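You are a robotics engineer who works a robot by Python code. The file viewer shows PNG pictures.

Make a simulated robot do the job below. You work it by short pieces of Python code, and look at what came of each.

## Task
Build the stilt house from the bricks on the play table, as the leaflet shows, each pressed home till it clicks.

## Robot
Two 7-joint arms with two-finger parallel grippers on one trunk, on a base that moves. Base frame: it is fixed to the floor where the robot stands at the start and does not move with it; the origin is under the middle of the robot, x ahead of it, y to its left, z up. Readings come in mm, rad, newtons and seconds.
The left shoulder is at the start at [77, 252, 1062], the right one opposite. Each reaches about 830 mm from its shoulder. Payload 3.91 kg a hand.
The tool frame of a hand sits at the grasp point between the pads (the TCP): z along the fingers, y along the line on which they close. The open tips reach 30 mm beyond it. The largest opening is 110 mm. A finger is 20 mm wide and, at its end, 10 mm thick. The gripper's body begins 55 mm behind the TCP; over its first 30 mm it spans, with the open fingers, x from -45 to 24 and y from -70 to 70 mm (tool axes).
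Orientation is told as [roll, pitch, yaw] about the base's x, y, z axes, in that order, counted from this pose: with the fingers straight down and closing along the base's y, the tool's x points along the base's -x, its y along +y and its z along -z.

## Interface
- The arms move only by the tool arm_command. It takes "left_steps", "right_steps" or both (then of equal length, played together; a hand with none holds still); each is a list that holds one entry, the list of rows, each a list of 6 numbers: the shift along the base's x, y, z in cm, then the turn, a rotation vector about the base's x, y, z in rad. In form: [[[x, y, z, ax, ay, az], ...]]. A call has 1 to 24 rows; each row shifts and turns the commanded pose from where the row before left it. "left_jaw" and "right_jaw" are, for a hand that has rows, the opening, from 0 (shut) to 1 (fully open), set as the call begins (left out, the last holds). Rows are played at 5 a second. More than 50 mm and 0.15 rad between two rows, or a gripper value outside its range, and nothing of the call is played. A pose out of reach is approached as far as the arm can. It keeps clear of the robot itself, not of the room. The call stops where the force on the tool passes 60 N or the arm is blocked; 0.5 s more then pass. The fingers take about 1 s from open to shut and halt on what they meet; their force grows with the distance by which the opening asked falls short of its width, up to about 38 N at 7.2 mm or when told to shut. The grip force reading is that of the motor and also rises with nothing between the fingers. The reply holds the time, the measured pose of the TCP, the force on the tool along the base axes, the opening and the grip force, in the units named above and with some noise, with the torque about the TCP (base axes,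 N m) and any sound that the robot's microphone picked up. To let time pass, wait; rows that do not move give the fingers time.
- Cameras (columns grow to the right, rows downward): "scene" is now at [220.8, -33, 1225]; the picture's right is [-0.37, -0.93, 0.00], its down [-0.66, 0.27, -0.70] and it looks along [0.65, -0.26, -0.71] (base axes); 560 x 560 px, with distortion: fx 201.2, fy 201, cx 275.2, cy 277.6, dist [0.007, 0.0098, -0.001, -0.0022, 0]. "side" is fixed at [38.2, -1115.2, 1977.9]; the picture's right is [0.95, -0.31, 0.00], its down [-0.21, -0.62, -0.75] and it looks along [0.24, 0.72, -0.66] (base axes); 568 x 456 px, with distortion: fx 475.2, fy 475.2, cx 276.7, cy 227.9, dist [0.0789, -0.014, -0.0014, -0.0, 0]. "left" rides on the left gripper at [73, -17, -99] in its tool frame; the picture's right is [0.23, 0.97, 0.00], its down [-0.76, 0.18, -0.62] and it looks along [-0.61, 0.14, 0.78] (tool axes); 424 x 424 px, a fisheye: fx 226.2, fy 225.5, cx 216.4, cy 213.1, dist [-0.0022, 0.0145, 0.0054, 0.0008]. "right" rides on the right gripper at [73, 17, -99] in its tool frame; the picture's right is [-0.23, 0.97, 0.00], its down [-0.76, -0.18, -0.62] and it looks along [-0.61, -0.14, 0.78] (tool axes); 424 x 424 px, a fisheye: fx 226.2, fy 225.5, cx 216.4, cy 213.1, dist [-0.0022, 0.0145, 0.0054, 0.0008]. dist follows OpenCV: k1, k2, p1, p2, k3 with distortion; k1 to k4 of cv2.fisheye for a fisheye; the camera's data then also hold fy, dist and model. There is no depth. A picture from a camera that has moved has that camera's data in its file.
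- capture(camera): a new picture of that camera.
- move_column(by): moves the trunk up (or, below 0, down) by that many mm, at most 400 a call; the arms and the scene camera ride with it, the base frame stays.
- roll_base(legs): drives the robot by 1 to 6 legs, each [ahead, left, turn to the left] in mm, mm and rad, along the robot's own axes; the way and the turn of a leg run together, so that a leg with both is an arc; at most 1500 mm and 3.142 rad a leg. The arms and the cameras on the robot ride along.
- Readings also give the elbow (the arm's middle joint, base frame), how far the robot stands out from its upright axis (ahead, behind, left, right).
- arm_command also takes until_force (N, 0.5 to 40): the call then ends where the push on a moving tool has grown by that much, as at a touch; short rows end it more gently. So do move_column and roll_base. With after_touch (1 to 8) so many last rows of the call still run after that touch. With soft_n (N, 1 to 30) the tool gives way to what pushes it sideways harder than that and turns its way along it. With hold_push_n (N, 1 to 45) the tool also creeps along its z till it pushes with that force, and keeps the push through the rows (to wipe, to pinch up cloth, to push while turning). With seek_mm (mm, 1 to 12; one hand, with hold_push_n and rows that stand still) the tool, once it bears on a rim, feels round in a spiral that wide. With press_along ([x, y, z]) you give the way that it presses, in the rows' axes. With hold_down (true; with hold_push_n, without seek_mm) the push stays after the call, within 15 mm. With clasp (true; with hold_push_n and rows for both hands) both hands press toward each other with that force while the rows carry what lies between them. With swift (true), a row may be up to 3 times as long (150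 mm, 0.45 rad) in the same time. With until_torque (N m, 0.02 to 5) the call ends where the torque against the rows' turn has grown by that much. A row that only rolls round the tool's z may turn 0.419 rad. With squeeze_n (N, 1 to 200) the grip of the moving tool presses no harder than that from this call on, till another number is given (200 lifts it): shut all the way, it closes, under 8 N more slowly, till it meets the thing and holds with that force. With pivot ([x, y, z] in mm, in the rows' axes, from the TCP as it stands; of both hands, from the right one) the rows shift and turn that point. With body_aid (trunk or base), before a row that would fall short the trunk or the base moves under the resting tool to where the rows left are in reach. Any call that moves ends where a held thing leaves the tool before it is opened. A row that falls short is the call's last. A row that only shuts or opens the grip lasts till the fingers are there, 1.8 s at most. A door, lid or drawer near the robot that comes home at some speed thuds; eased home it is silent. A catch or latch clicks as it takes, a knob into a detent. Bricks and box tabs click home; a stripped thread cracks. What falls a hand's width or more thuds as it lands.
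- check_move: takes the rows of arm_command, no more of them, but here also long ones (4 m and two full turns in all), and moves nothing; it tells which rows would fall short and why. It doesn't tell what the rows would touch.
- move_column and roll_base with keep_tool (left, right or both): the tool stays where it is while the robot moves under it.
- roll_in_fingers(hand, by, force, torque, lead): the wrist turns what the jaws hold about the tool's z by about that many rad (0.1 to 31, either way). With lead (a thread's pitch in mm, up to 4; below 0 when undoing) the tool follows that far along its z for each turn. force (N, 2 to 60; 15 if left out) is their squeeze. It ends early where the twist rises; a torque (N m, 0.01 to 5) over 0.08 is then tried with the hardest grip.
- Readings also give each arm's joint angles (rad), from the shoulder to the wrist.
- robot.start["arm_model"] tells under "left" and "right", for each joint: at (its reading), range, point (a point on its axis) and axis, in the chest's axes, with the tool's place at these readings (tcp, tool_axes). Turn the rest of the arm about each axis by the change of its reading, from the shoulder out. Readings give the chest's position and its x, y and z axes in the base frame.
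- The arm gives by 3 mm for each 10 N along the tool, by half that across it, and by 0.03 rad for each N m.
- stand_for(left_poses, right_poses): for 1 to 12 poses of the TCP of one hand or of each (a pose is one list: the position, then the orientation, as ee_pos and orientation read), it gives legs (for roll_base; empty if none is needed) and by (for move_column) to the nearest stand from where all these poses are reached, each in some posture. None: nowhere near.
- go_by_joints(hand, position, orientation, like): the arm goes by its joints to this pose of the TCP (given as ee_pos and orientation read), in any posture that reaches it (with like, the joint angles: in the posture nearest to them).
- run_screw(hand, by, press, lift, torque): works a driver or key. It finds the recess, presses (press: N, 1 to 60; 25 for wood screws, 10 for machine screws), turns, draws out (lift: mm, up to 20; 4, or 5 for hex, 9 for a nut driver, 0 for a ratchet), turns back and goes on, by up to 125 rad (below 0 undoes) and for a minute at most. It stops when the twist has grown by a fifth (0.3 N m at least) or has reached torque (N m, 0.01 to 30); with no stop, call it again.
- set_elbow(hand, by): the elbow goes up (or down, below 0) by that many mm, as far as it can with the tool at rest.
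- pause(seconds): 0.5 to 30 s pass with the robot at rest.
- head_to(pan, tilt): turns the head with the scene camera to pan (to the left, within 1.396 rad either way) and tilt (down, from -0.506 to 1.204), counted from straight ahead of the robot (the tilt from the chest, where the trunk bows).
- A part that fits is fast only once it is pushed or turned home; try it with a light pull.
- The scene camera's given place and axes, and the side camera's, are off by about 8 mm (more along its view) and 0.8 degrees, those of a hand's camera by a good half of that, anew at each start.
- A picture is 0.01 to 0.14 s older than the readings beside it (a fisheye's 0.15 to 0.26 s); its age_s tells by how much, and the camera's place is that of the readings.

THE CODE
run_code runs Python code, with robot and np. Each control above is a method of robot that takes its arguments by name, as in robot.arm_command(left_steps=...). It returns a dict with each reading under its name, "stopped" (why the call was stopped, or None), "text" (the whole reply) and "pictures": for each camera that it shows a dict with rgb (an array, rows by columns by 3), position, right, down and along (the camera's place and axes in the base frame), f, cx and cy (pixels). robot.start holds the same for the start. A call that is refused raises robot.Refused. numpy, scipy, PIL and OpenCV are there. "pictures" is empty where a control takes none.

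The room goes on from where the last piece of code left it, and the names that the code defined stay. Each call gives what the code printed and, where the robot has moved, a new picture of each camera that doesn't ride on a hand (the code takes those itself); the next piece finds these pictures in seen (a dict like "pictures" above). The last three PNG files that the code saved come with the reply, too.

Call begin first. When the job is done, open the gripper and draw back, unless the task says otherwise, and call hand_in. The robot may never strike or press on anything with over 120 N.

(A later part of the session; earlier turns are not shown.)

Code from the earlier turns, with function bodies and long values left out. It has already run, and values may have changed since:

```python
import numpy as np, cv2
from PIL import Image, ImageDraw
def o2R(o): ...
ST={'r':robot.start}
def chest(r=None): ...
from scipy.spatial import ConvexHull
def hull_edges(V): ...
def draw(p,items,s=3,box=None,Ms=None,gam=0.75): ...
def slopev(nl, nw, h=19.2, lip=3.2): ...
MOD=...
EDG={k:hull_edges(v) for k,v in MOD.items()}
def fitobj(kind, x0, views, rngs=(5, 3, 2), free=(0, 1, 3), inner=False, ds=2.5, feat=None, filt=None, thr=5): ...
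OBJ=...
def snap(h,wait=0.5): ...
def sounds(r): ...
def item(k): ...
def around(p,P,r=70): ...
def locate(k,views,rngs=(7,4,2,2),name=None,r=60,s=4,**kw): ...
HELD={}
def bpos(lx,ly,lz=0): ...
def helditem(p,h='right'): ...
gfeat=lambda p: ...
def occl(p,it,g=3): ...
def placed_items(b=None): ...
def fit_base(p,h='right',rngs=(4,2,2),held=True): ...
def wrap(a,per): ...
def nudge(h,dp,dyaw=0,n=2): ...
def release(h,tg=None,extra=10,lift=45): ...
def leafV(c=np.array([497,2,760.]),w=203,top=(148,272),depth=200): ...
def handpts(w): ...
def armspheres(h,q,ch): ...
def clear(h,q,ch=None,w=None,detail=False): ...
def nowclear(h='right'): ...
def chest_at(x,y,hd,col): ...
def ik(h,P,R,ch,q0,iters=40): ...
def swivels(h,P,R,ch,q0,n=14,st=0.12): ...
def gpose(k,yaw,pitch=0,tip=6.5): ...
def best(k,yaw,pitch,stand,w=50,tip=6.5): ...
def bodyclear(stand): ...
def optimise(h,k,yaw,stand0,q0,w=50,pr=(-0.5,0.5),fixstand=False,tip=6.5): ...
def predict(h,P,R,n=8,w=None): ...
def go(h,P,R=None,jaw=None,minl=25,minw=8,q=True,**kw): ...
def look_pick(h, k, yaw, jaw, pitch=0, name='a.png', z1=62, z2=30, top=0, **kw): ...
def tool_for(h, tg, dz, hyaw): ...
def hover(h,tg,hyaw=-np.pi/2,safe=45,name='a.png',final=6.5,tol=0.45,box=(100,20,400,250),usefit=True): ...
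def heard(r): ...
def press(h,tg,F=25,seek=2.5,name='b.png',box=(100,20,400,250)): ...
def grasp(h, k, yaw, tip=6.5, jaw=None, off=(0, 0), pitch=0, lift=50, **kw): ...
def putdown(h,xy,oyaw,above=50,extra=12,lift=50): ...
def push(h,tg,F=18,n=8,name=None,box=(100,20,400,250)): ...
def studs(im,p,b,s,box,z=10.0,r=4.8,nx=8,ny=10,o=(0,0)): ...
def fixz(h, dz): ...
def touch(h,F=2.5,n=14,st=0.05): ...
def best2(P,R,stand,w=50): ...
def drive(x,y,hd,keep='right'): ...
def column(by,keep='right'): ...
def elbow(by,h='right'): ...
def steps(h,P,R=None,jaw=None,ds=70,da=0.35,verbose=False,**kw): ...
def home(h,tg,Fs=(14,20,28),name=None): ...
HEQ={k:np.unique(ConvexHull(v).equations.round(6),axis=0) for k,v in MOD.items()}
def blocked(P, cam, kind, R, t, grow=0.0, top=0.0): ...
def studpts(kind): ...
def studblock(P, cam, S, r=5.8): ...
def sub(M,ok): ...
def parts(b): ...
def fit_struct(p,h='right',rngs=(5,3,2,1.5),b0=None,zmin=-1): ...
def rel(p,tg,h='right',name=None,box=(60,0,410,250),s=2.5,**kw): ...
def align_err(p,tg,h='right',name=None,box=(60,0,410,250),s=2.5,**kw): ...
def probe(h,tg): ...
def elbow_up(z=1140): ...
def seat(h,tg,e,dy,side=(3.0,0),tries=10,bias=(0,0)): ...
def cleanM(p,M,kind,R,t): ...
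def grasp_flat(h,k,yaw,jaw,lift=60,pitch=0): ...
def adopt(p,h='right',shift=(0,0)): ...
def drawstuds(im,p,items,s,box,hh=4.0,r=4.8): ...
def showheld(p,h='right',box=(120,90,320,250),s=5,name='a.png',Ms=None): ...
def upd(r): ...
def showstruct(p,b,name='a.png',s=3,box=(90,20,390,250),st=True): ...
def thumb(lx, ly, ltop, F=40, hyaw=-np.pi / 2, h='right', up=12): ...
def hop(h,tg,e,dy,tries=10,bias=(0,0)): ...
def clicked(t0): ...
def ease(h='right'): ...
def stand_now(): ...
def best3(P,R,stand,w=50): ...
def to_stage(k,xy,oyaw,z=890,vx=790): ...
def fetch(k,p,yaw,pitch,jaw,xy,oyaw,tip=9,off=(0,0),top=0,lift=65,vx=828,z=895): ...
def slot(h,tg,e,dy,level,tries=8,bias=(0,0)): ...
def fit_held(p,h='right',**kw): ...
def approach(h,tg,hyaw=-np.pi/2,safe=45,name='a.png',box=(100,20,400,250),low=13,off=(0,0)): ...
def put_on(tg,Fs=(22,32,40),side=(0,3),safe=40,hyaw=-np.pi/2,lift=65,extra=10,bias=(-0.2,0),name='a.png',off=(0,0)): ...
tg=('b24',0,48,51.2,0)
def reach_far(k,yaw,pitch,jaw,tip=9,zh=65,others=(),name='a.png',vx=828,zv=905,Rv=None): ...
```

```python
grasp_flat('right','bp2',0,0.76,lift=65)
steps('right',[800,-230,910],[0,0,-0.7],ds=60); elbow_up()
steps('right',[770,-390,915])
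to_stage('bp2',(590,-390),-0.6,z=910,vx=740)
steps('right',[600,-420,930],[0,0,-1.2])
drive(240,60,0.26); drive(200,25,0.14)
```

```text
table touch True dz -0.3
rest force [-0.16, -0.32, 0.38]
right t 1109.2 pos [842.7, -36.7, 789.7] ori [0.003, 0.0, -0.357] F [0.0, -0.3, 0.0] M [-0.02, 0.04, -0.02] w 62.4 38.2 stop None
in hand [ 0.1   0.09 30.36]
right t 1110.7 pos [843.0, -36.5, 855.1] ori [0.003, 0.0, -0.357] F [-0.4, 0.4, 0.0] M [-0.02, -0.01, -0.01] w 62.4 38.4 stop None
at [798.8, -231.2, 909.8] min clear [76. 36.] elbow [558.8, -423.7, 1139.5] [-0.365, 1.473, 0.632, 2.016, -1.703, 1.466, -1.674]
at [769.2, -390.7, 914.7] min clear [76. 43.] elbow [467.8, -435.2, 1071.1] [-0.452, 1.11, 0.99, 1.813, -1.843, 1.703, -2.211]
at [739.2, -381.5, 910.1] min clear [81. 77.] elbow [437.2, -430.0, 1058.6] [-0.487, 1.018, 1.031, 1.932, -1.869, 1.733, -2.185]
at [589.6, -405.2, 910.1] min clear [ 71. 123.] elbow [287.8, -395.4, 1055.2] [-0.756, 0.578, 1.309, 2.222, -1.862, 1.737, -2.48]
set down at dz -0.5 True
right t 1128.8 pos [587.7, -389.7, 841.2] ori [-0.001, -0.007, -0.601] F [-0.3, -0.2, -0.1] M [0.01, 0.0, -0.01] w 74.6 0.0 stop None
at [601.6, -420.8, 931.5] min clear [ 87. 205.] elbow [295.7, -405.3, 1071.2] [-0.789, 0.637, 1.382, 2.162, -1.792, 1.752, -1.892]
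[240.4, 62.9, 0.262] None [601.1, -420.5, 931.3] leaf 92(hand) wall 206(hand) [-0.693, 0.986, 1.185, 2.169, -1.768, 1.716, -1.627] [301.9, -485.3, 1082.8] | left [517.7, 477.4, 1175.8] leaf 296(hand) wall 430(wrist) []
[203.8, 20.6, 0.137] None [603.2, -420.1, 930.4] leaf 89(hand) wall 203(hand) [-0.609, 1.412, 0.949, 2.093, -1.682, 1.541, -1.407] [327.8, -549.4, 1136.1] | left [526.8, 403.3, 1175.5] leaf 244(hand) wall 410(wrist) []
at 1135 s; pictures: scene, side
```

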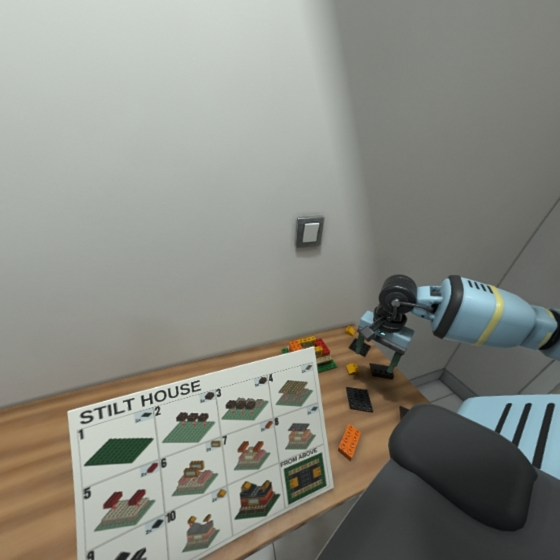

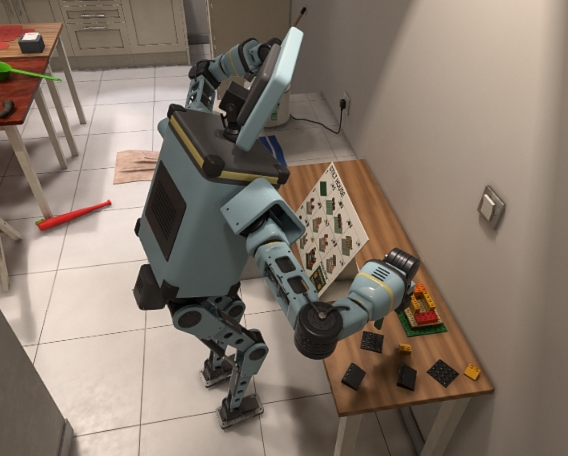

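```python
for yaw,pt,w in[(0.5,0,82),(0.5,-0.3,82),(-1.07,0,48),(-1.07,0.3,48),(-4.21,0,48),(-4.21,-0.3,48)]:
    P,R=gpose('or1',yaw,pt,9); out=[]
    for dz in(0,50):
        q,e=ik('right',P+[0,0,dz],R,chest(),np.array(ST['r']['right_joint angles'])+[0,0,0,0.2,0,0,-(yaw+1.2)],80); out.append((round(e),clear('right',q,w=w,detail=True),q[[3,6]].round(2)))
    print(yaw,pt,out)
```

```text
0.5 0 [(0, 'leaf 11(hand) wall 304(fore)', array([ 2.38, -2.32])), (0, 'leaf 20(hand) wall 309(fore)', array([ 2.47, -2.44]))]
0.5 -0.3 [(0, 'leaf 27(hand) wall 329(hand)', array([ 2.47, -2.39])), (34, 'leaf 47(hand) wall 316(hand)', array([ 2.5 , -2.59]))]
-1.07 0 [(0, 'leaf 16(hand) wall 304(fore)', array([ 2.38, -0.75])), (0, 'leaf 16(hand) wall 305(hand)', array([ 2.47, -0.87]))]
-1.07 0.3 [(0, 'leaf 30(hand) wall 276(wrist)', array([ 2.21, -1.27])), (0, 'leaf 43(hand) wall 276(wrist)', array([ 2.3 , -1.29]))]
-4.21 0 [(0, 'leaf 18(hand) wall 303(hand)', array([2.38, 2.39])), (0, 'leaf 16(hand) wall 303(hand)', array([2.47, 2.27]))]
-4.21 -0.3 [(0, 'leaf 41(hand) wall 276(wrist)', array([2.21, 1.87])), (0, 'leaf 40(hand) wall 276(wrist)', array([2.3 , 1.85]))]
at 1135 s; pictures: none, as the robot has not moved
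```

```python
steps('right',[570,-430,900],[0,0,-2.7],jaw=0.44,da=0.5)
steps('right',[540,-380,880],[0,-0.3,-4.21],da=0.5)
OBJ['or1'][1][3]=2.07-2*np.pi
P,R=gpose('or1',-4.21,-0.3,9); steps('right',P+[0,0,55],R,ds=50); p=snap('right'); locate('or1',[p])
P,R=gpose('or1',OBJ['or1'][1][3],-0.3,9); go('right',P+[0,0,28],R); p2=snap('right'); locate('or1',[p,p2],rngs=(3,2),name='a.png',r=75,s=2.2); print(nowclear())
```

```text
at [569.5, -430.4, 899.4] min clear [100. 195.] elbow [281.5, -551.4, 1107.7] [-0.585, 1.272, 0.869, 2.157, -1.791, 1.536, 0.049]
at [538.1, -378.7, 878.4] min clear [122. 191.] elbow [280.2, -548.0, 1104.4] [-0.583, 1.271, 0.784, 2.147, -1.536, 1.464, 1.531]
at [526.2, -288.5, 851.0] min clear [ 40. 263.] elbow [350.8, -548.8, 1142.1] [-0.581, 1.52, 0.536, 2.307, -1.614, 1.15, 1.854]
or1 [ 521.77 -286.66  760.     -4.28] moved [-0.89 -4.54  0.   -0.07] err 0.19 85
or1 [ 522.13 -286.46  760.     -4.29] moved [ 0.36  0.19  0.   -0.01] err 0.53 164
leaf 44(hand) wall 281(wrist)
at 1146 s; pictures: scene, side, a.png
```

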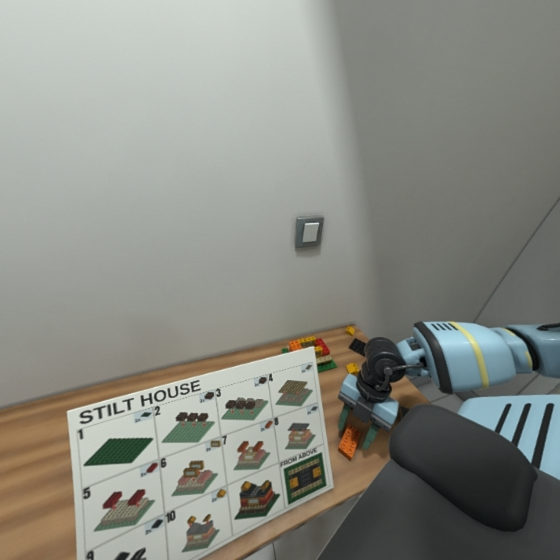

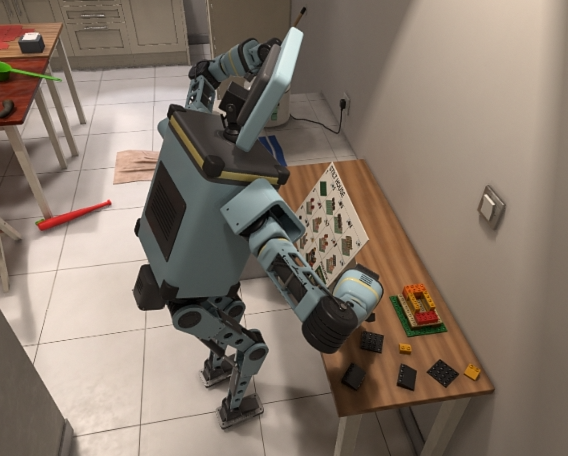

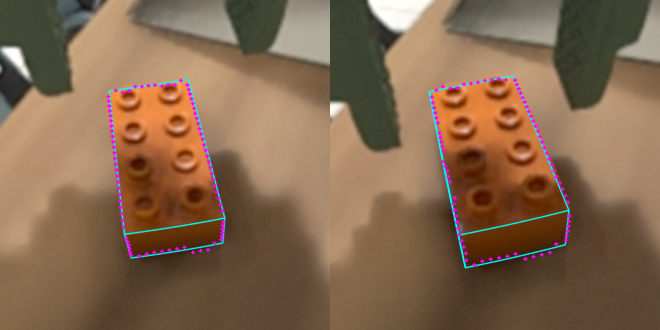

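```python
grasp('right','or1',0,tip=9,pitch=-0.3,jaw=0.42,lift=20)
putdown('right',(497,-348),1.85-2*np.pi,above=15,lift=55)
steps('right',[497,-355,865],[0,0,1.85-1.5*np.pi],jaw=0.78,da=0.5)
look_pick('right','or1',np.pi/2,0.78,s=2.2,r=75,name='b.png',z1=55)
grasp('right','or1',np.pi/2,jaw=0.75,lift=70)
steps('right',[560,-420,900])
p=snap('right'); M=adopt(p); HELD['right']['freeze']=True
tg=('b24',0,-48,51.2,0)
put_on(tg,off=(0,-3.5),side=(0,-3),safe=50,bias=(-0.25,0.1),lift=55,Fs=(32,40))
```

```text
right t 1150.9 pos [525.6, -293.6, 798.6] ori [-0.002, -0.299, 1.991] F [0.8, 0.4, 0.4] M [-0.01, 0.01, 0.02] w 30.3 37.8 stop None
in hand [ 3.61  0.65 39.25]
right t 1152.1 pos [525.9, -292.6, 819.0] ori [-0.002, -0.299, 1.991] F [-0.6, -0.6, -0.3] M [-0.02, 0.02, 0.0] w 30.3 38.1 stop None
set down at dz 0.0 True
right t 1158.2 pos [498.1, -356.7, 851.6] ori [0.003, -0.298, 1.85] F [0.1, 1.8, 0.0] M [0.0, -0.01, 0.01] w 42.5 0.1 stop None
at [498.2, -356.9, 863.0] min clear [ 86. 267.] elbow [262.8, -547.0, 1115.1] [-0.756, 1.241, 0.773, 2.452, -1.97, 1.415, 0.496]
or1 [ 497.17 -347.12  760.     -4.42] moved [0.17 0.88 0.   0.01] err 0.2 85
or1 [ 497.36 -347.24  760.     -4.42] moved [ 0.19 -0.12  0.    0.  ] err 0.25 167
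right t 1170.0 pos [498.4, -346.8, 796.6] ori [0.0, 0.004, -2.847] F [-0.8, -0.2, 0.7] M [0.07, -0.01, -0.03] w 62.3 37.7 stop None
in hand [-0.87  0.09 36.5 ]
right t 1171.3 pos [498.0, -347.8, 866.5] ori [0.002, 0.002, -2.847] F [-0.7, -0.1, 0.1] M [0.02, 0.02, -0.02] w 62.3 38.3 stop None
at [558.9, -419.9, 901.0] min clear [108. 203.] elbow [277.5, -548.7, 1118.4] [-0.71, 1.276, 0.969, 2.211, -1.778, 1.501, 0.237]
held [-0.94  0.85 36.5 ] [-0.07  -0.023  0.002]
at [767.6, -391.6, 900.3] min clear [123.  49.] elbow [493.2, -480.8, 1201.6] [-0.801, 2.03, 0.841, 1.491, -1.375, 1.176, -0.993]
high [ -0.45   5.63 -50.56] 0.0028 b[ 776.312 -339.756  759.065   -0.147] res 0.22 n543 sd[0.03 0.06 0.12] held[0. 0. 0.]
err [ -0.53   3.98 -12.38] -0.006 b[ 776.226 -339.326  759.526   -0.149] res 0.19 n443 sd[0.03 0.06 0.11] held[0. 0. 0.]
touch True err [ 0.49  3.45 -4.96] 0.003 b[ 776.992 -338.644  759.243   -0.148] res 0.24 n480 sd[0.03 0.06 0.11] held[0. 0. 0.] 
touch True err [-0.17  0.93 -3.5 ] -0.0035 b[ 776.995 -337.524  759.941   -0.153] res 0.23 n460 sd[0.03 0.05 0.11] held[0. 0. 0.] 
   >> 1189.8 heard: click
right t 1189.8 pos [768.6, -383.5, 847.5] ori [0.002, -0.006, -1.724] F [-7.5, -5.4, 32.6] M [-0.1, 0.36, 0.1] w 62.3 37.6 stop None
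['heard: click'] [-4.99, -4.2, 23.24]
err [-0.23  0.89 -0.37] -0.0034 b[ 777.216 -337.579  759.119   -0.154] res 0.20 n463 sd[0.03 0.04 0.1 ] held[0. 0. 0.]
right t 1194.3 pos [769.3, -385.9, 901.7] ori [0.0, -0.006, -1.725] F [-0.1, 0.9, 1.2] M [-0.01, -0.01, 0.03] w 72.5 0.1 stop None
at 1194 s; pictures: scene, side, b.png, a.png
```

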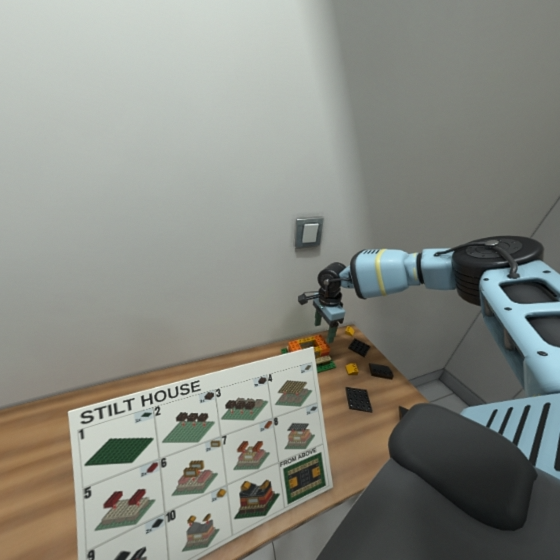

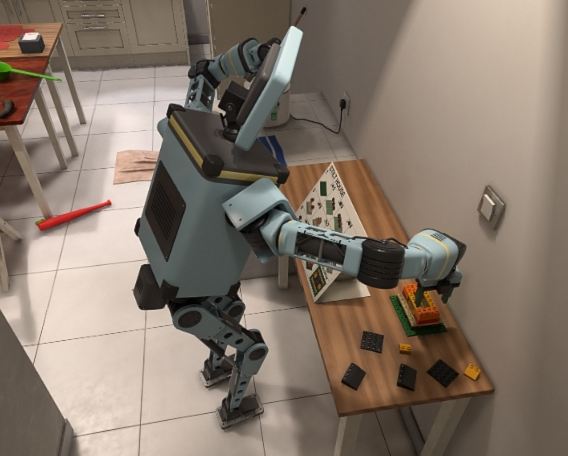

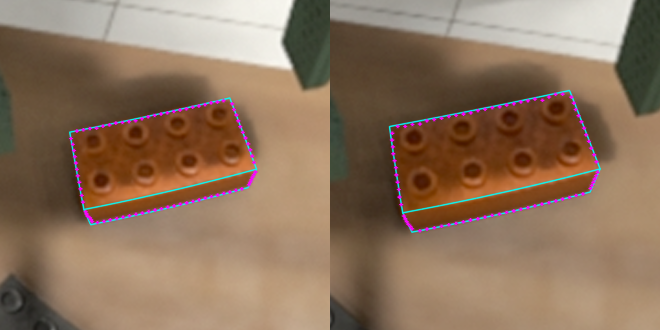

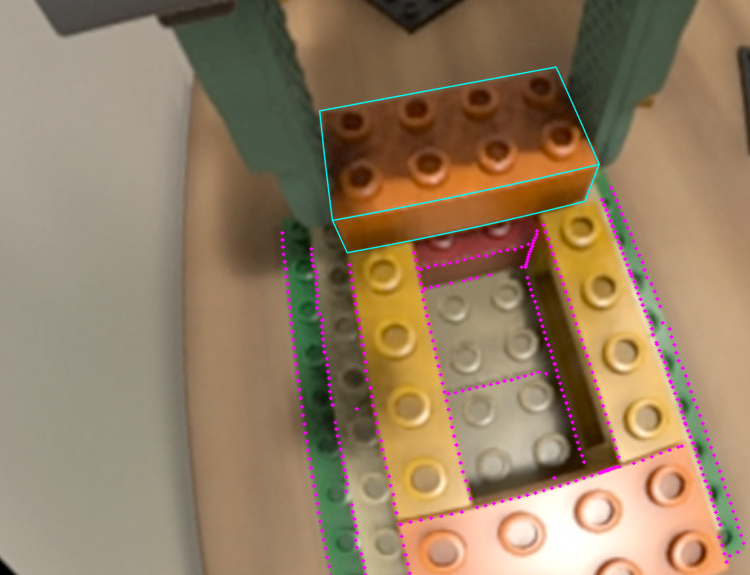

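```python
steps('right',[735,-540,895],[0,0,-1.17],jaw=0.78,ds=90)
look_pick('right','bp1',-np.pi/2,0.78,s=2.2,r=80,z1=55,z2=20,name='b.png'); print(nowclear())
grasp_flat('right','bp1',-np.pi/2,0.76,lift=105)
p=snap('right'); M=adopt(p,shift=(0.8,0)); showheld(p,Ms=[M],s=4)
```

```text
at [733.6, -540.0, 894.9] min clear [170.  52.] elbow [441.4, -514.9, 1185.8] [-0.719, 1.838, 0.737, 1.269, -1.323, 1.211, -1.96]
bp1 [ 732.66 -548.05  760.      0.39] moved [ 0.87 -0.52  0.   -0.01] err 0.39 100
bp1 [ 732.47 -547.94  760.      0.4 ] moved [-0.19  0.11  0.    0.01] err 0.33 195
leaf 247(upper) wall 57(hand)
table touch True dz 0.0
rest force [0.14, 0.14, 0.74]
right t 1205.0 pos [732.2, -548.5, 790.0] ori [-0.001, 0.004, -1.171] F [0.2, -0.2, 0.1] M [0.01, 0.0, 0.02] w 62.7 38.1 stop None
in hand [ 0.66  0.79 29.35]
right t 1206.6 pos [730.6, -545.5, 895.6] ori [-0.002, 0.007, -1.172] F [0.3, -0.2, -0.5] M [-0.04, 0.0, -0.01] w 62.7 37.6 stop None
held [ 0.24  0.87 30.2 ] [ 0.495 -1.112 -0.   ]
at 1207 s; pictures: scene, side, b.png, a.png
```

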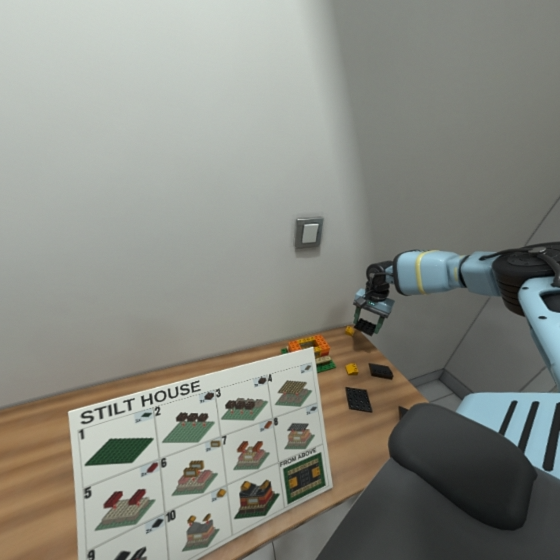

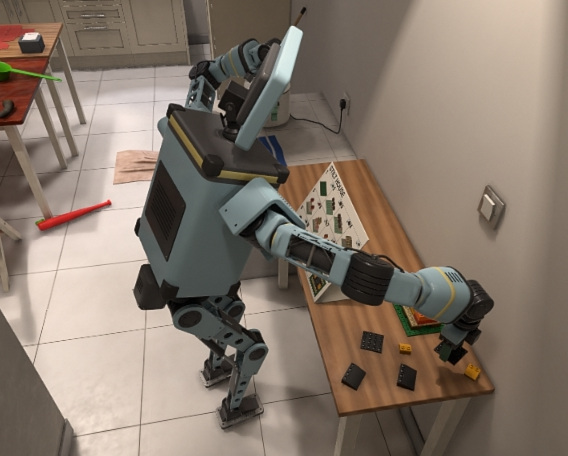

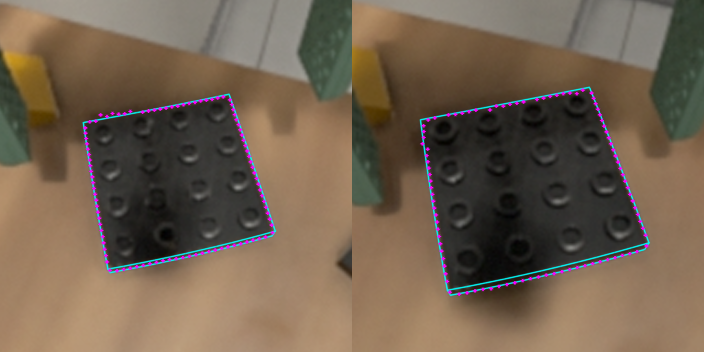

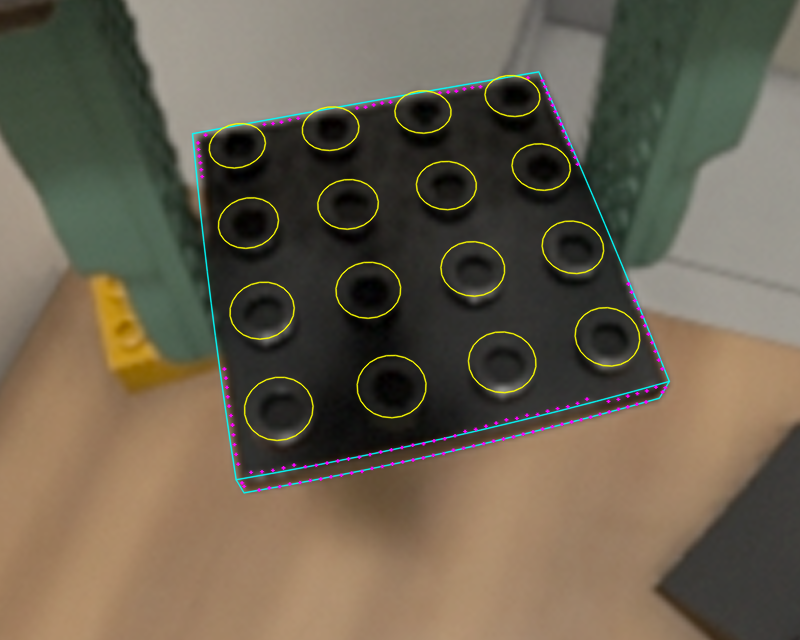

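```python
HELD['right']['t'][0]+=0.2; HELD['right']['freeze']=True
tg=('p44',0,-32,70.4,0)
ok=put_on(tg,side=(0,-3),safe=35,bias=(-0.25,0.2),lift=45,Fs=(25,44,45))
```

```text
at [773.2, -372.6, 895.1] min clear [142.  47.] elbow [521.8, -445.6, 1249.0] [-0.658, 2.229, 0.469, 1.477, -1.127, 0.963, -1.026]
high [ -1.07   1.33 -33.36] 0.0026 b[ 776.79  -337.773  759.966   -0.152] res 0.23 n421 sd[0.04 0.07 0.16] held[0. 0. 0.]
err [ -0.93   0.81 -10.98] 0.0017 b[ 776.907 -337.705  760.032   -0.151] res 0.20 n385 sd[0.04 0.07 0.13] held[0. 0. 0.]
touch True err [-0.73  3.14 -5.05] 0.0013 b[ 777.228 -338.102  759.367   -0.152] res 0.26 n374 sd[0.05 0.07 0.14] held[0. 0. 0.] 
touch True err [-0.3   0.17 -3.69] -0.0019 b[ 776.485 -338.174  758.895   -0.154] res 0.23 n359 sd[0.05 0.06 0.14] held[0. 0. 0.] 
right t 1220.8 pos [772.5, -369.4, 863.1] ori [-0.002, -0.011, -1.724] F [-5.5, -4.7, 23.8] M [-0.2, 0.18, 0.06] w 62.7 37.8 stop None
[] [-4.16, -3.12, 19.93]
err [-0.33  0.27 -2.56] -0.0007 b[ 778.116 -338.026  759.797   -0.154] res 0.25 n359 sd[0.05 0.06 0.14] held[0. 0. 0.]
   >> 1222.9 heard: click
right t 1222.9 pos [771.6, -369.2, 861.3] ori [-0.002, -0.009, -1.722] F [-9.2, -7.2, 41.6] M [-0.2, 0.33, 0.07] w 62.7 38.1 stop None
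['heard: click'] [-7.93, -6.42, 39.22]
err [-0.36  0.19  0.42] -0.0008 b[ 777.5   -338.009  760.126   -0.154] res 0.25 n354 sd[0.05 0.06 0.14] held[0. 0. 0.]
right t 1227.4 pos [771.6, -369.9, 904.3] ori [0.001, 0.001, -1.724] F [0.5, 0.0, 0.5] M [0.01, 0.01, 0.01] w 72.6 0.0 stop None
at 1227 s; pictures: scene, side, a.png
```

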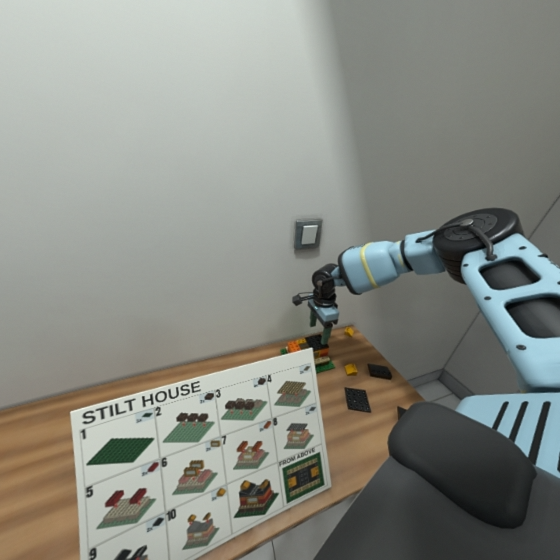

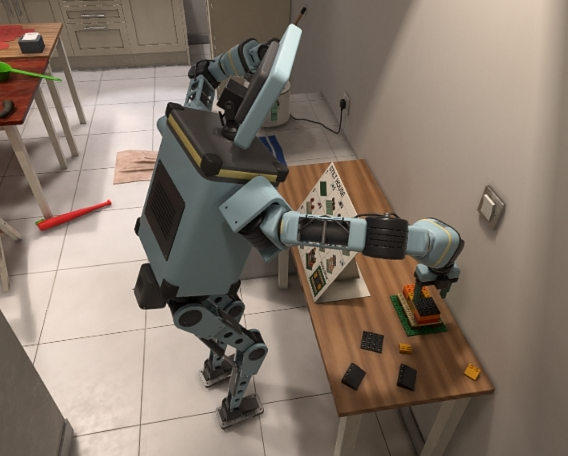

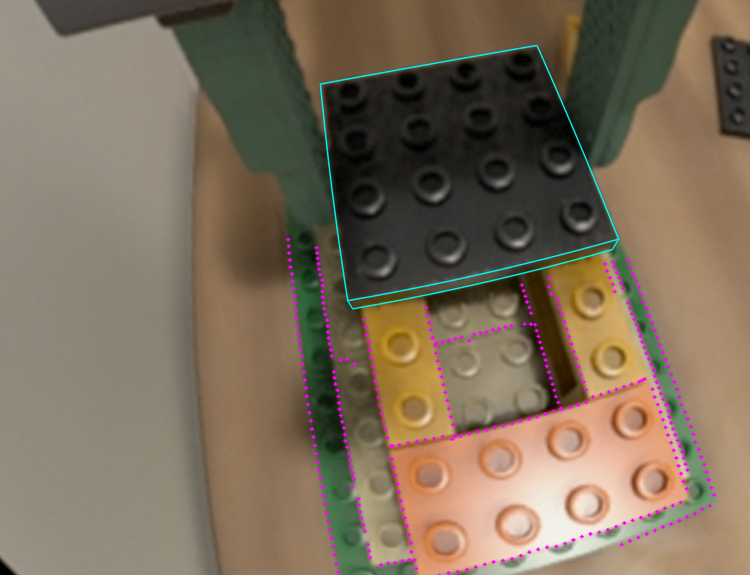

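```python
steps('right',[592,-405,900],[0,0,-2.17],jaw=0.78,ds=90)
look_pick('right','bp2',-np.pi/2,0.78,s=2.0,r=80,z1=55,z2=20,name='b.png'); print(nowclear())
grasp_flat('right','bp2',-np.pi/2,0.76,lift=60)
steps('right',[620,-400,905])
p=snap('right'); M=adopt(p,shift=(0.3,0)); showheld(p,Ms=[M],s=3.5,name='c.png')
HELD['right']['t'][0]+=0.2; HELD['right']['freeze']=True
tg=('p44',0,32,70.4,0)
ok=put_on(tg,side=(0,3),off=(0,2.5),safe=40,bias=(-0.25,-0.2),lift=45,Fs=(25,44,45))
```

```text
at [593.3, -406.2, 901.2] min clear [ 94. 104.] elbow [378.6, -521.7, 1279.3] [0.267, 1.963, -0.41, 2.129, -1.492, 0.899, -0.358]
bp2 [ 589.06 -392.56  760.     -0.6 ] moved [-0.94 -2.56  0.    0.  ] err 0.12 96
bp2 [ 589.51 -392.73  760.     -0.6 ] moved [ 0.45 -0.17  0.    0.  ] err 0.24 180
leaf 99(hand) wall 208(hand)
table touch True dz 0.1
rest force [-0.66, -0.27, 1.05]
right t 1239.3 pos [588.1, -392.0, 790.1] ori [-0.002, -0.001, -2.161] F [0.2, -1.0, -0.3] M [0.02, 0.02, 0.03] w 62.7 37.7 stop None
in hand [ 0.32  0.2  29.89]
right t 1240.9 pos [589.0, -391.8, 849.7] ori [-0.002, -0.001, -2.164] F [0.0, 0.6, 0.6] M [0.02, 0.0, 0.02] w 62.7 38.0 stop None
at [621.3, -398.9, 905.5] min clear [ 96. 176.] elbow [386.7, -523.7, 1255.7] [0.145, 1.894, -0.194, 2.054, -1.487, 1.014, -0.368]
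held [ 0.1   0.87 30.2 ] [-0.274 -0.442 -0.   ]
at [781.6, -303.2, 904.2] min clear [85. 48.] elbow [545.7, -414.7, 1256.1] [-0.665, 2.334, 0.539, 1.531, -1.133, 0.974, -0.867]
high [  0.93  -3.29 -40.95] 0.0026 b[ 778.223 -338.364  758.871   -0.155] res 0.19 n380 sd[0.08 0.06 0.21] held[0. 0. 0.]
err [  0.38  -2.73 -14.32] 0.0029 b[ 777.898 -338.676  758.809   -0.154] res 0.20 n329 sd[0.1  0.07 0.28] held[0. 0. 0.]
touch True err [ 0.24 -2.83 -5.49] 0.0039 b[ 778.266 -338.775  758.788   -0.155] res 0.19 n322 sd[0.1  0.07 0.27] held[0. 0. 0.] 
touch True err [-0.32  0.15 -3.69] -0.0012 b[ 778.722 -338.471  758.728   -0.15 ] res 0.17 n333 sd[0.08 0.06 0.24] held[0. 0. 0.] 
right t 1256.9 pos [783.5, -305.6, 863.6] ori [0.001, -0.001, -1.719] F [-5.2, -5.5, 26.7] M [0.02, 0.22, 0.02] w 62.7 37.8 stop None
[] [-3.9, -3.6, 20.59]
err [-0.37  0.1  -2.84] -0.0012 b[ 778.796 -338.441  758.962   -0.151] res 0.20 n331 sd[0.09 0.07 0.26] held[0. 0. 0.]
   >> 1259.0 heard: click
right t 1259.0 pos [783.2, -306.0, 860.0] ori [0.001, -0.006, -1.72] F [-8.7, -6.8, 44.2] M [-0.09, 0.43, 0.04] w 62.7 37.4 stop None
['heard: click'] [-7.13, -6.67, 39.22]
err [-0.33  0.12  0.17] -0.0009 b[ 778.855 -337.709  758.537   -0.15 ] res 0.17 n329 sd[0.08 0.06 0.23] held[0. 0. 0.]
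right t 1263.6 pos [781.6, -306.3, 903.5] ori [0.001, -0.006, -1.722] F [0.0, -0.4, -0.6] M [-0.03, -0.02, -0.01] w 72.3 0.0 stop None
at 1264 s; pictures: scene, side, b.png, c.png, a.png
```

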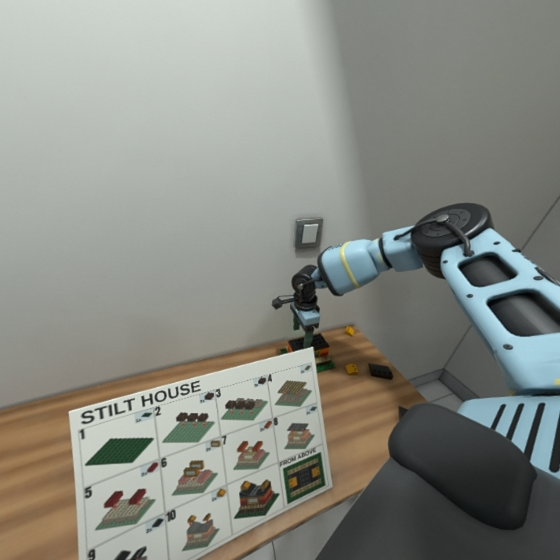

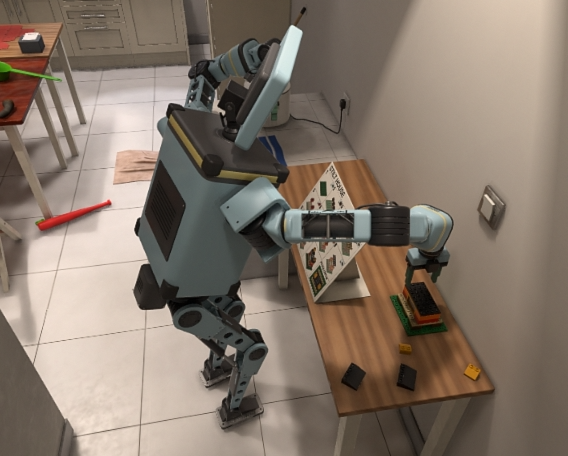

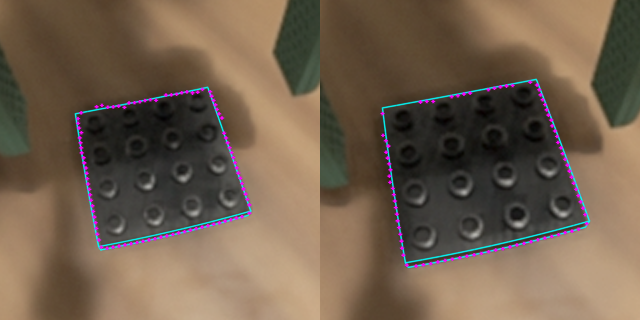

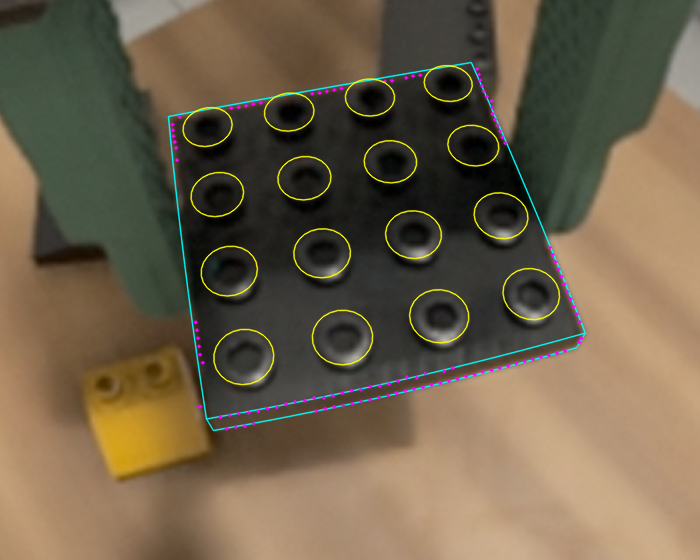

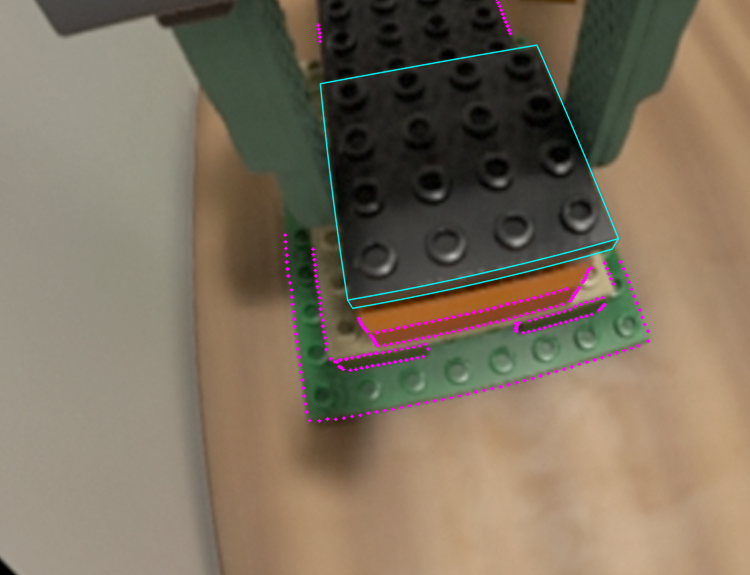

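```python
steps('right',[680,-450,910],[0,0,-2.6],jaw=0.78,ds=90,da=0.5)
steps('right',[627,-533,880],[0,0,-3.8],ds=90,da=0.5)
look_pick('right','bs1',-np.pi,0.78,s=2.2,r=80,z1=58,z2=26,name='b.png'); print(nowclear())
grasp('right','bs1',-np.pi,tip=3,jaw=0.75,lift=60)
steps('right',[640,-500,915],[0,0,-2.8],da=0.5)
p=snap('right'); M=adopt(p); showheld(p,Ms=[M],s=4)
```

```text
at [678.5, -450.4, 910.8] min clear [117.  72.] elbow [415.6, -514.8, 1253.1] [-0.087, 1.922, 0.017, 1.758, -1.314, 1.025, -0.194]
at [624.4, -533.4, 881.7] min clear [195.  93.] elbow [384.9, -522.7, 1266.0] [0.194, 1.943, -0.487, 1.703, -1.204, 0.84, 0.74]
bs1 [ 626.52 -532.11  760.     -0.66] moved [-0.31  0.52  0.   -0.  ] err 0.32 77
bs1 [ 626.26 -532.24  760.     -0.66] moved [-0.26 -0.14  0.    0.  ] err 0.29 151
leaf 254(wrist) wall 138(hand)
right t 1276.7 pos [626.5, -531.8, 793.9] ori [-0.002, 0.001, 2.482] F [0.1, 0.2, 0.7] M [0.03, 0.0, -0.02] w 62.6 37.8 stop None
in hand [-0.45  0.77 33.93]
right t 1278.1 pos [625.1, -532.6, 853.5] ori [-0.002, 0.001, 2.482] F [0.5, -0.3, 0.4] M [-0.02, 0.0, -0.02] w 62.6 38.2 stop None
at [638.5, -499.5, 917.4] min clear [210. 111.] elbow [373.2, -527.1, 1261.7] [0.291, 1.915, -0.4, 1.772, -1.292, 1.005, -0.133]
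held [-0.45  0.81 33.93] [-0.013  0.037  0.001]
at 1282 s; pictures: scene, side, b.png, a.png
```

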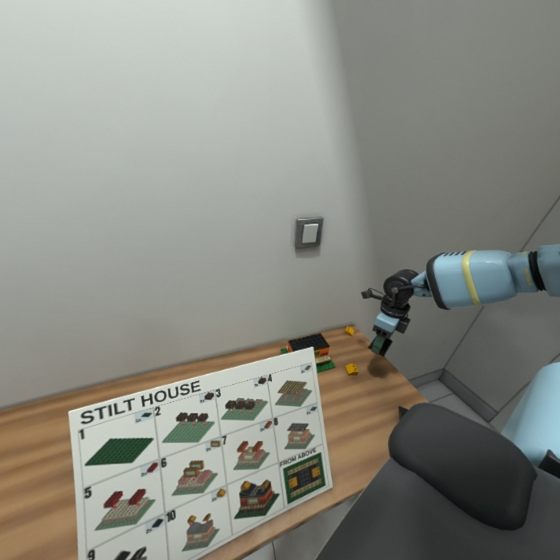

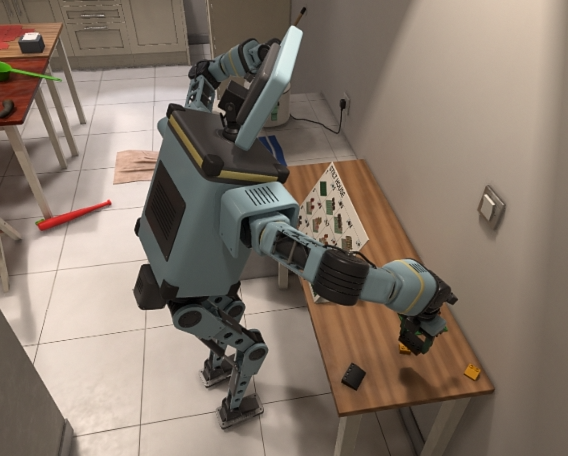

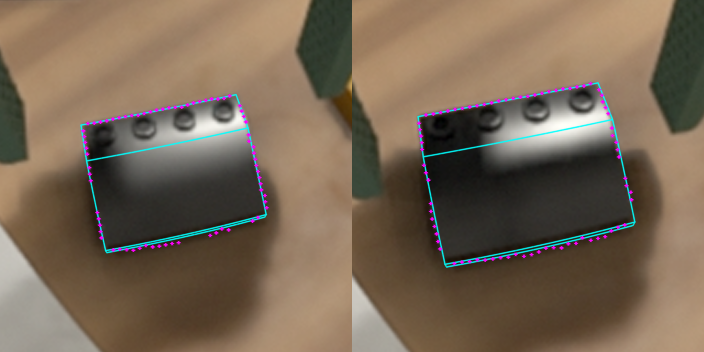

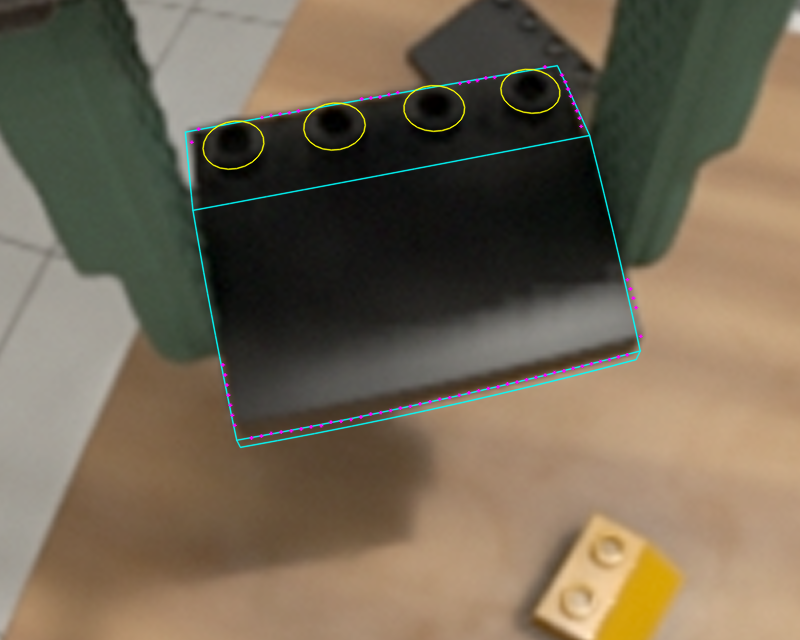

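```python
for k,(a,b) in{'s34':(3,4),'s22':(2,2)}.items():
    MOD[k]=slopev(a,b,lip=6.4); EDG[k]=hull_edges(MOD[k]); HEQ[k]=np.unique(ConvexHull(MOD[k]).equations.round(6),axis=0)
M=adopt(p,shift=(-1.2,0)); showheld(p,Ms=[M],s=4.5)
```

```text
held [-1.8   0.77 33.93] [-0.158 -0.01  -0.   ]
at 1282 s; pictures: a.png
```

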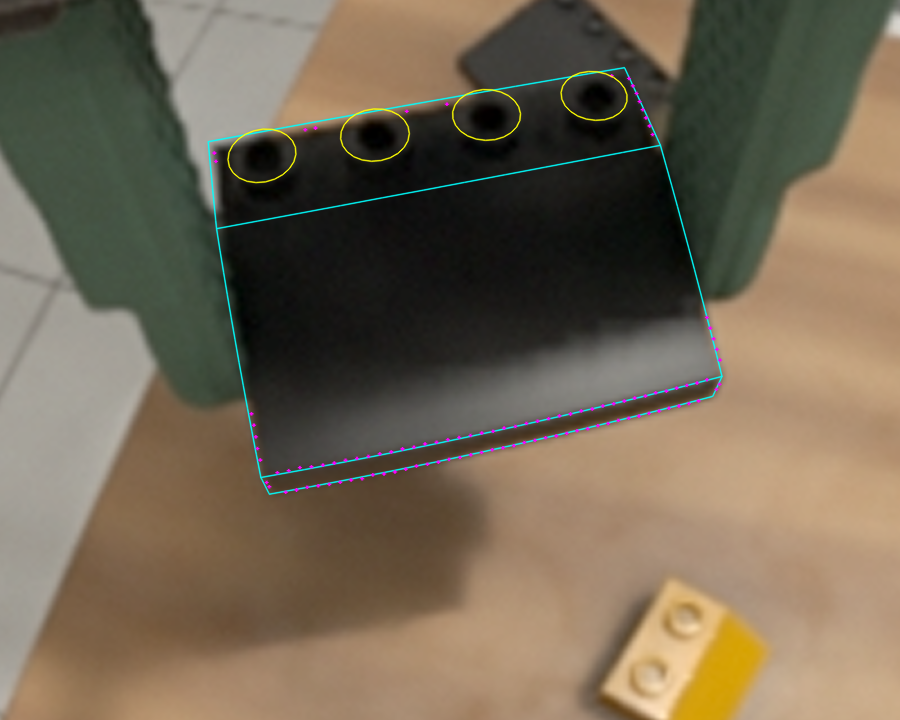

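```python
HELD['right']['t'][0]+=0.15; HELD['right']['freeze']=True
tg=('s34',0,-40,76.8,np.pi/2)
ok=put_on(tg,side=(0,-3),safe=35,bias=(-0.25,0.15),lift=55,Fs=(25,44,45))
```

```text
at [771.6, -374.9, 914.3] min clear [143.  44.] elbow [516.1, -451.8, 1255.4] [-0.578, 2.199, 0.464, 1.506, -1.133, 1.012, -1.03]
high [  0.44  -0.43 -35.58] 0.0063 b[ 779.441 -337.304  758.964   -0.148] res 0.21 n378 sd[0.06 0.08 0.17] held[0. 0. 0.]
err [ -0.93   0.97 -12.52] -0.0004 b[ 779.819 -336.466  760.833   -0.147] res 0.28 n366 sd[0.05 0.05 0.16] held[0. 0. 0.]
touch True err [ 1.31  1.33 -3.98] -0.0015 b[ 779.019 -338.384  760.625   -0.149] res 0.32 n350 sd[0.06 0.07 0.15] held[0. 0. 0.] 
touch True err [-0.14  0.71 -4.7 ] -0.0008 b[ 779.789 -336.681  759.278   -0.149] res 0.25 n365 sd[0.05 0.06 0.14] held[0. 0. 0.] 
touch True err [-0.12  0.73 -4.91] -0.0 b[ 779.32  -336.837  758.88    -0.147] res 0.25 n371 sd[0.05 0.06 0.13] held[0. 0. 0.] 
touch True err [-0.12  0.72 -4.94] -0.0005 b[ 779.914 -335.995  759.068   -0.148] res 0.25 n375 sd[0.05 0.06 0.13] held[0. 0. 0.] 
touch True err [ 0.36  0.25 -4.55] 0.0001 b[ 778.813 -336.849  760.501   -0.147] res 0.29 n369 sd[0.06 0.05 0.13] held[0. 0. 0.] 
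touch True err [-1.27 -0.81 -5.71] -0.0006 b[ 779.427 -337.115  758.787   -0.148] res 0.25 n322 sd[0.06 0.08 0.16] held[0. 0. 0.] 
touch True err [-0.15  0.73 -4.73] 0.0002 b[ 779.189 -336.293  758.909   -0.148] res 0.25 n360 sd[0.05 0.06 0.14] held[0. 0. 0.] 
touch True err [-0.15  0.72 -4.94] -0.0003 b[ 778.997 -336.531  759.395   -0.147] res 0.23 n370 sd[0.05 0.06 0.13] held[0. 0. 0.] 
NOT SEATED
err [-0.15  0.72 -4.92] -0.0002 b[ 778.9   -336.778  759.514   -0.147] res 0.23 n369 sd[0.05 0.06 0.13] held[0. 0. 0.]
at 1316 s; pictures: scene, side, a.png, b.png
```

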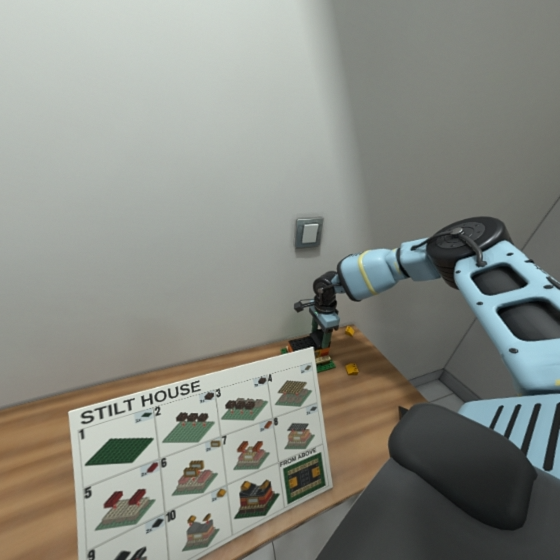

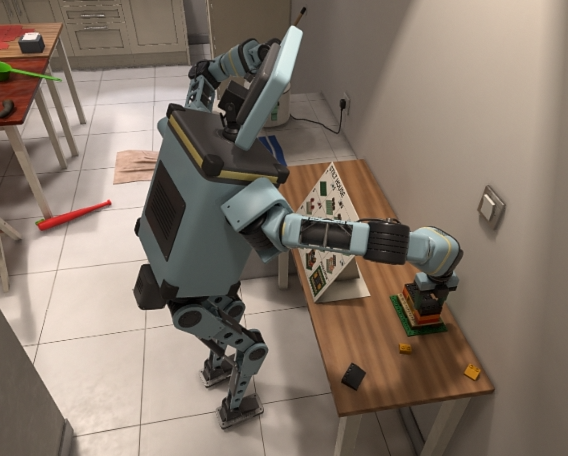

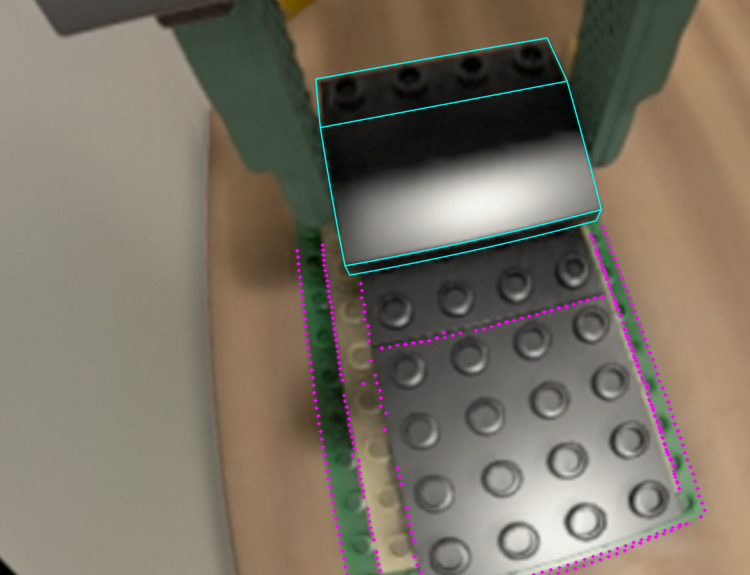

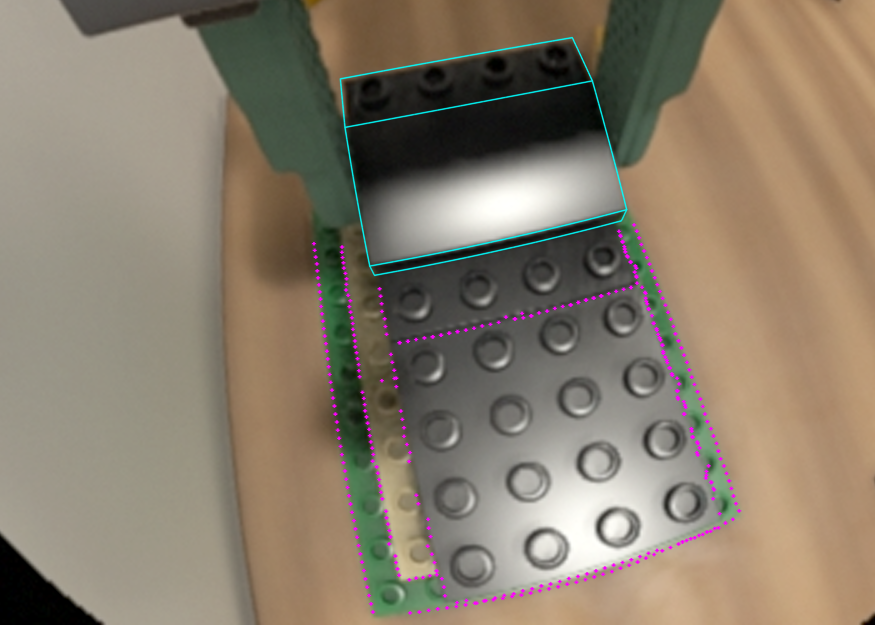

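```python
fixz('right',1.3)
t0=ST['r']['time']; ok,e=home('right',tg,(25,44,45))
if clicked(t0): ease(); release('right',tg,lift=55)
```

```text
right t 1317.8 pos [772.1, -375.6, 873.8] ori [0.002, -0.009, -1.719] F [-5.5, -4.1, 25.7] M [-0.11, 0.19, 0.01] w 62.6 37.5 stop None
[] [-4.18, -2.72, 20.53]
err [ 0.09  1.41 -2.63] -0.0 b[ 778.217 -337.007  758.959   -0.148] res 0.25 n376 sd[0.05 0.06 0.13] held[0. 0. 0.]
   >> 1319.9 heard: click
right t 1319.9 pos [771.6, -374.9, 870.7] ori [0.002, -0.007, -1.719] F [-9.2, -6.6, 44.8] M [-0.13, 0.39, 0.03] w 62.6 38.1 stop None
['heard: click'] [-7.7, -6.03, 39.26]
err [0.02 1.36 0.19] -0.0004 b[ 778.386 -337.253  758.823   -0.148] res 0.24 n323 sd[0.05 0.05 0.13] held[0. 0. 0.]
right t 1324.4 pos [772.9, -374.0, 925.0] ori [0.0, 0.003, -1.719] F [0.2, -0.7, 0.2] M [0.05, 0.03, 0.0] w 72.5 0.0 stop None
at 1324 s; pictures: scene, side
```

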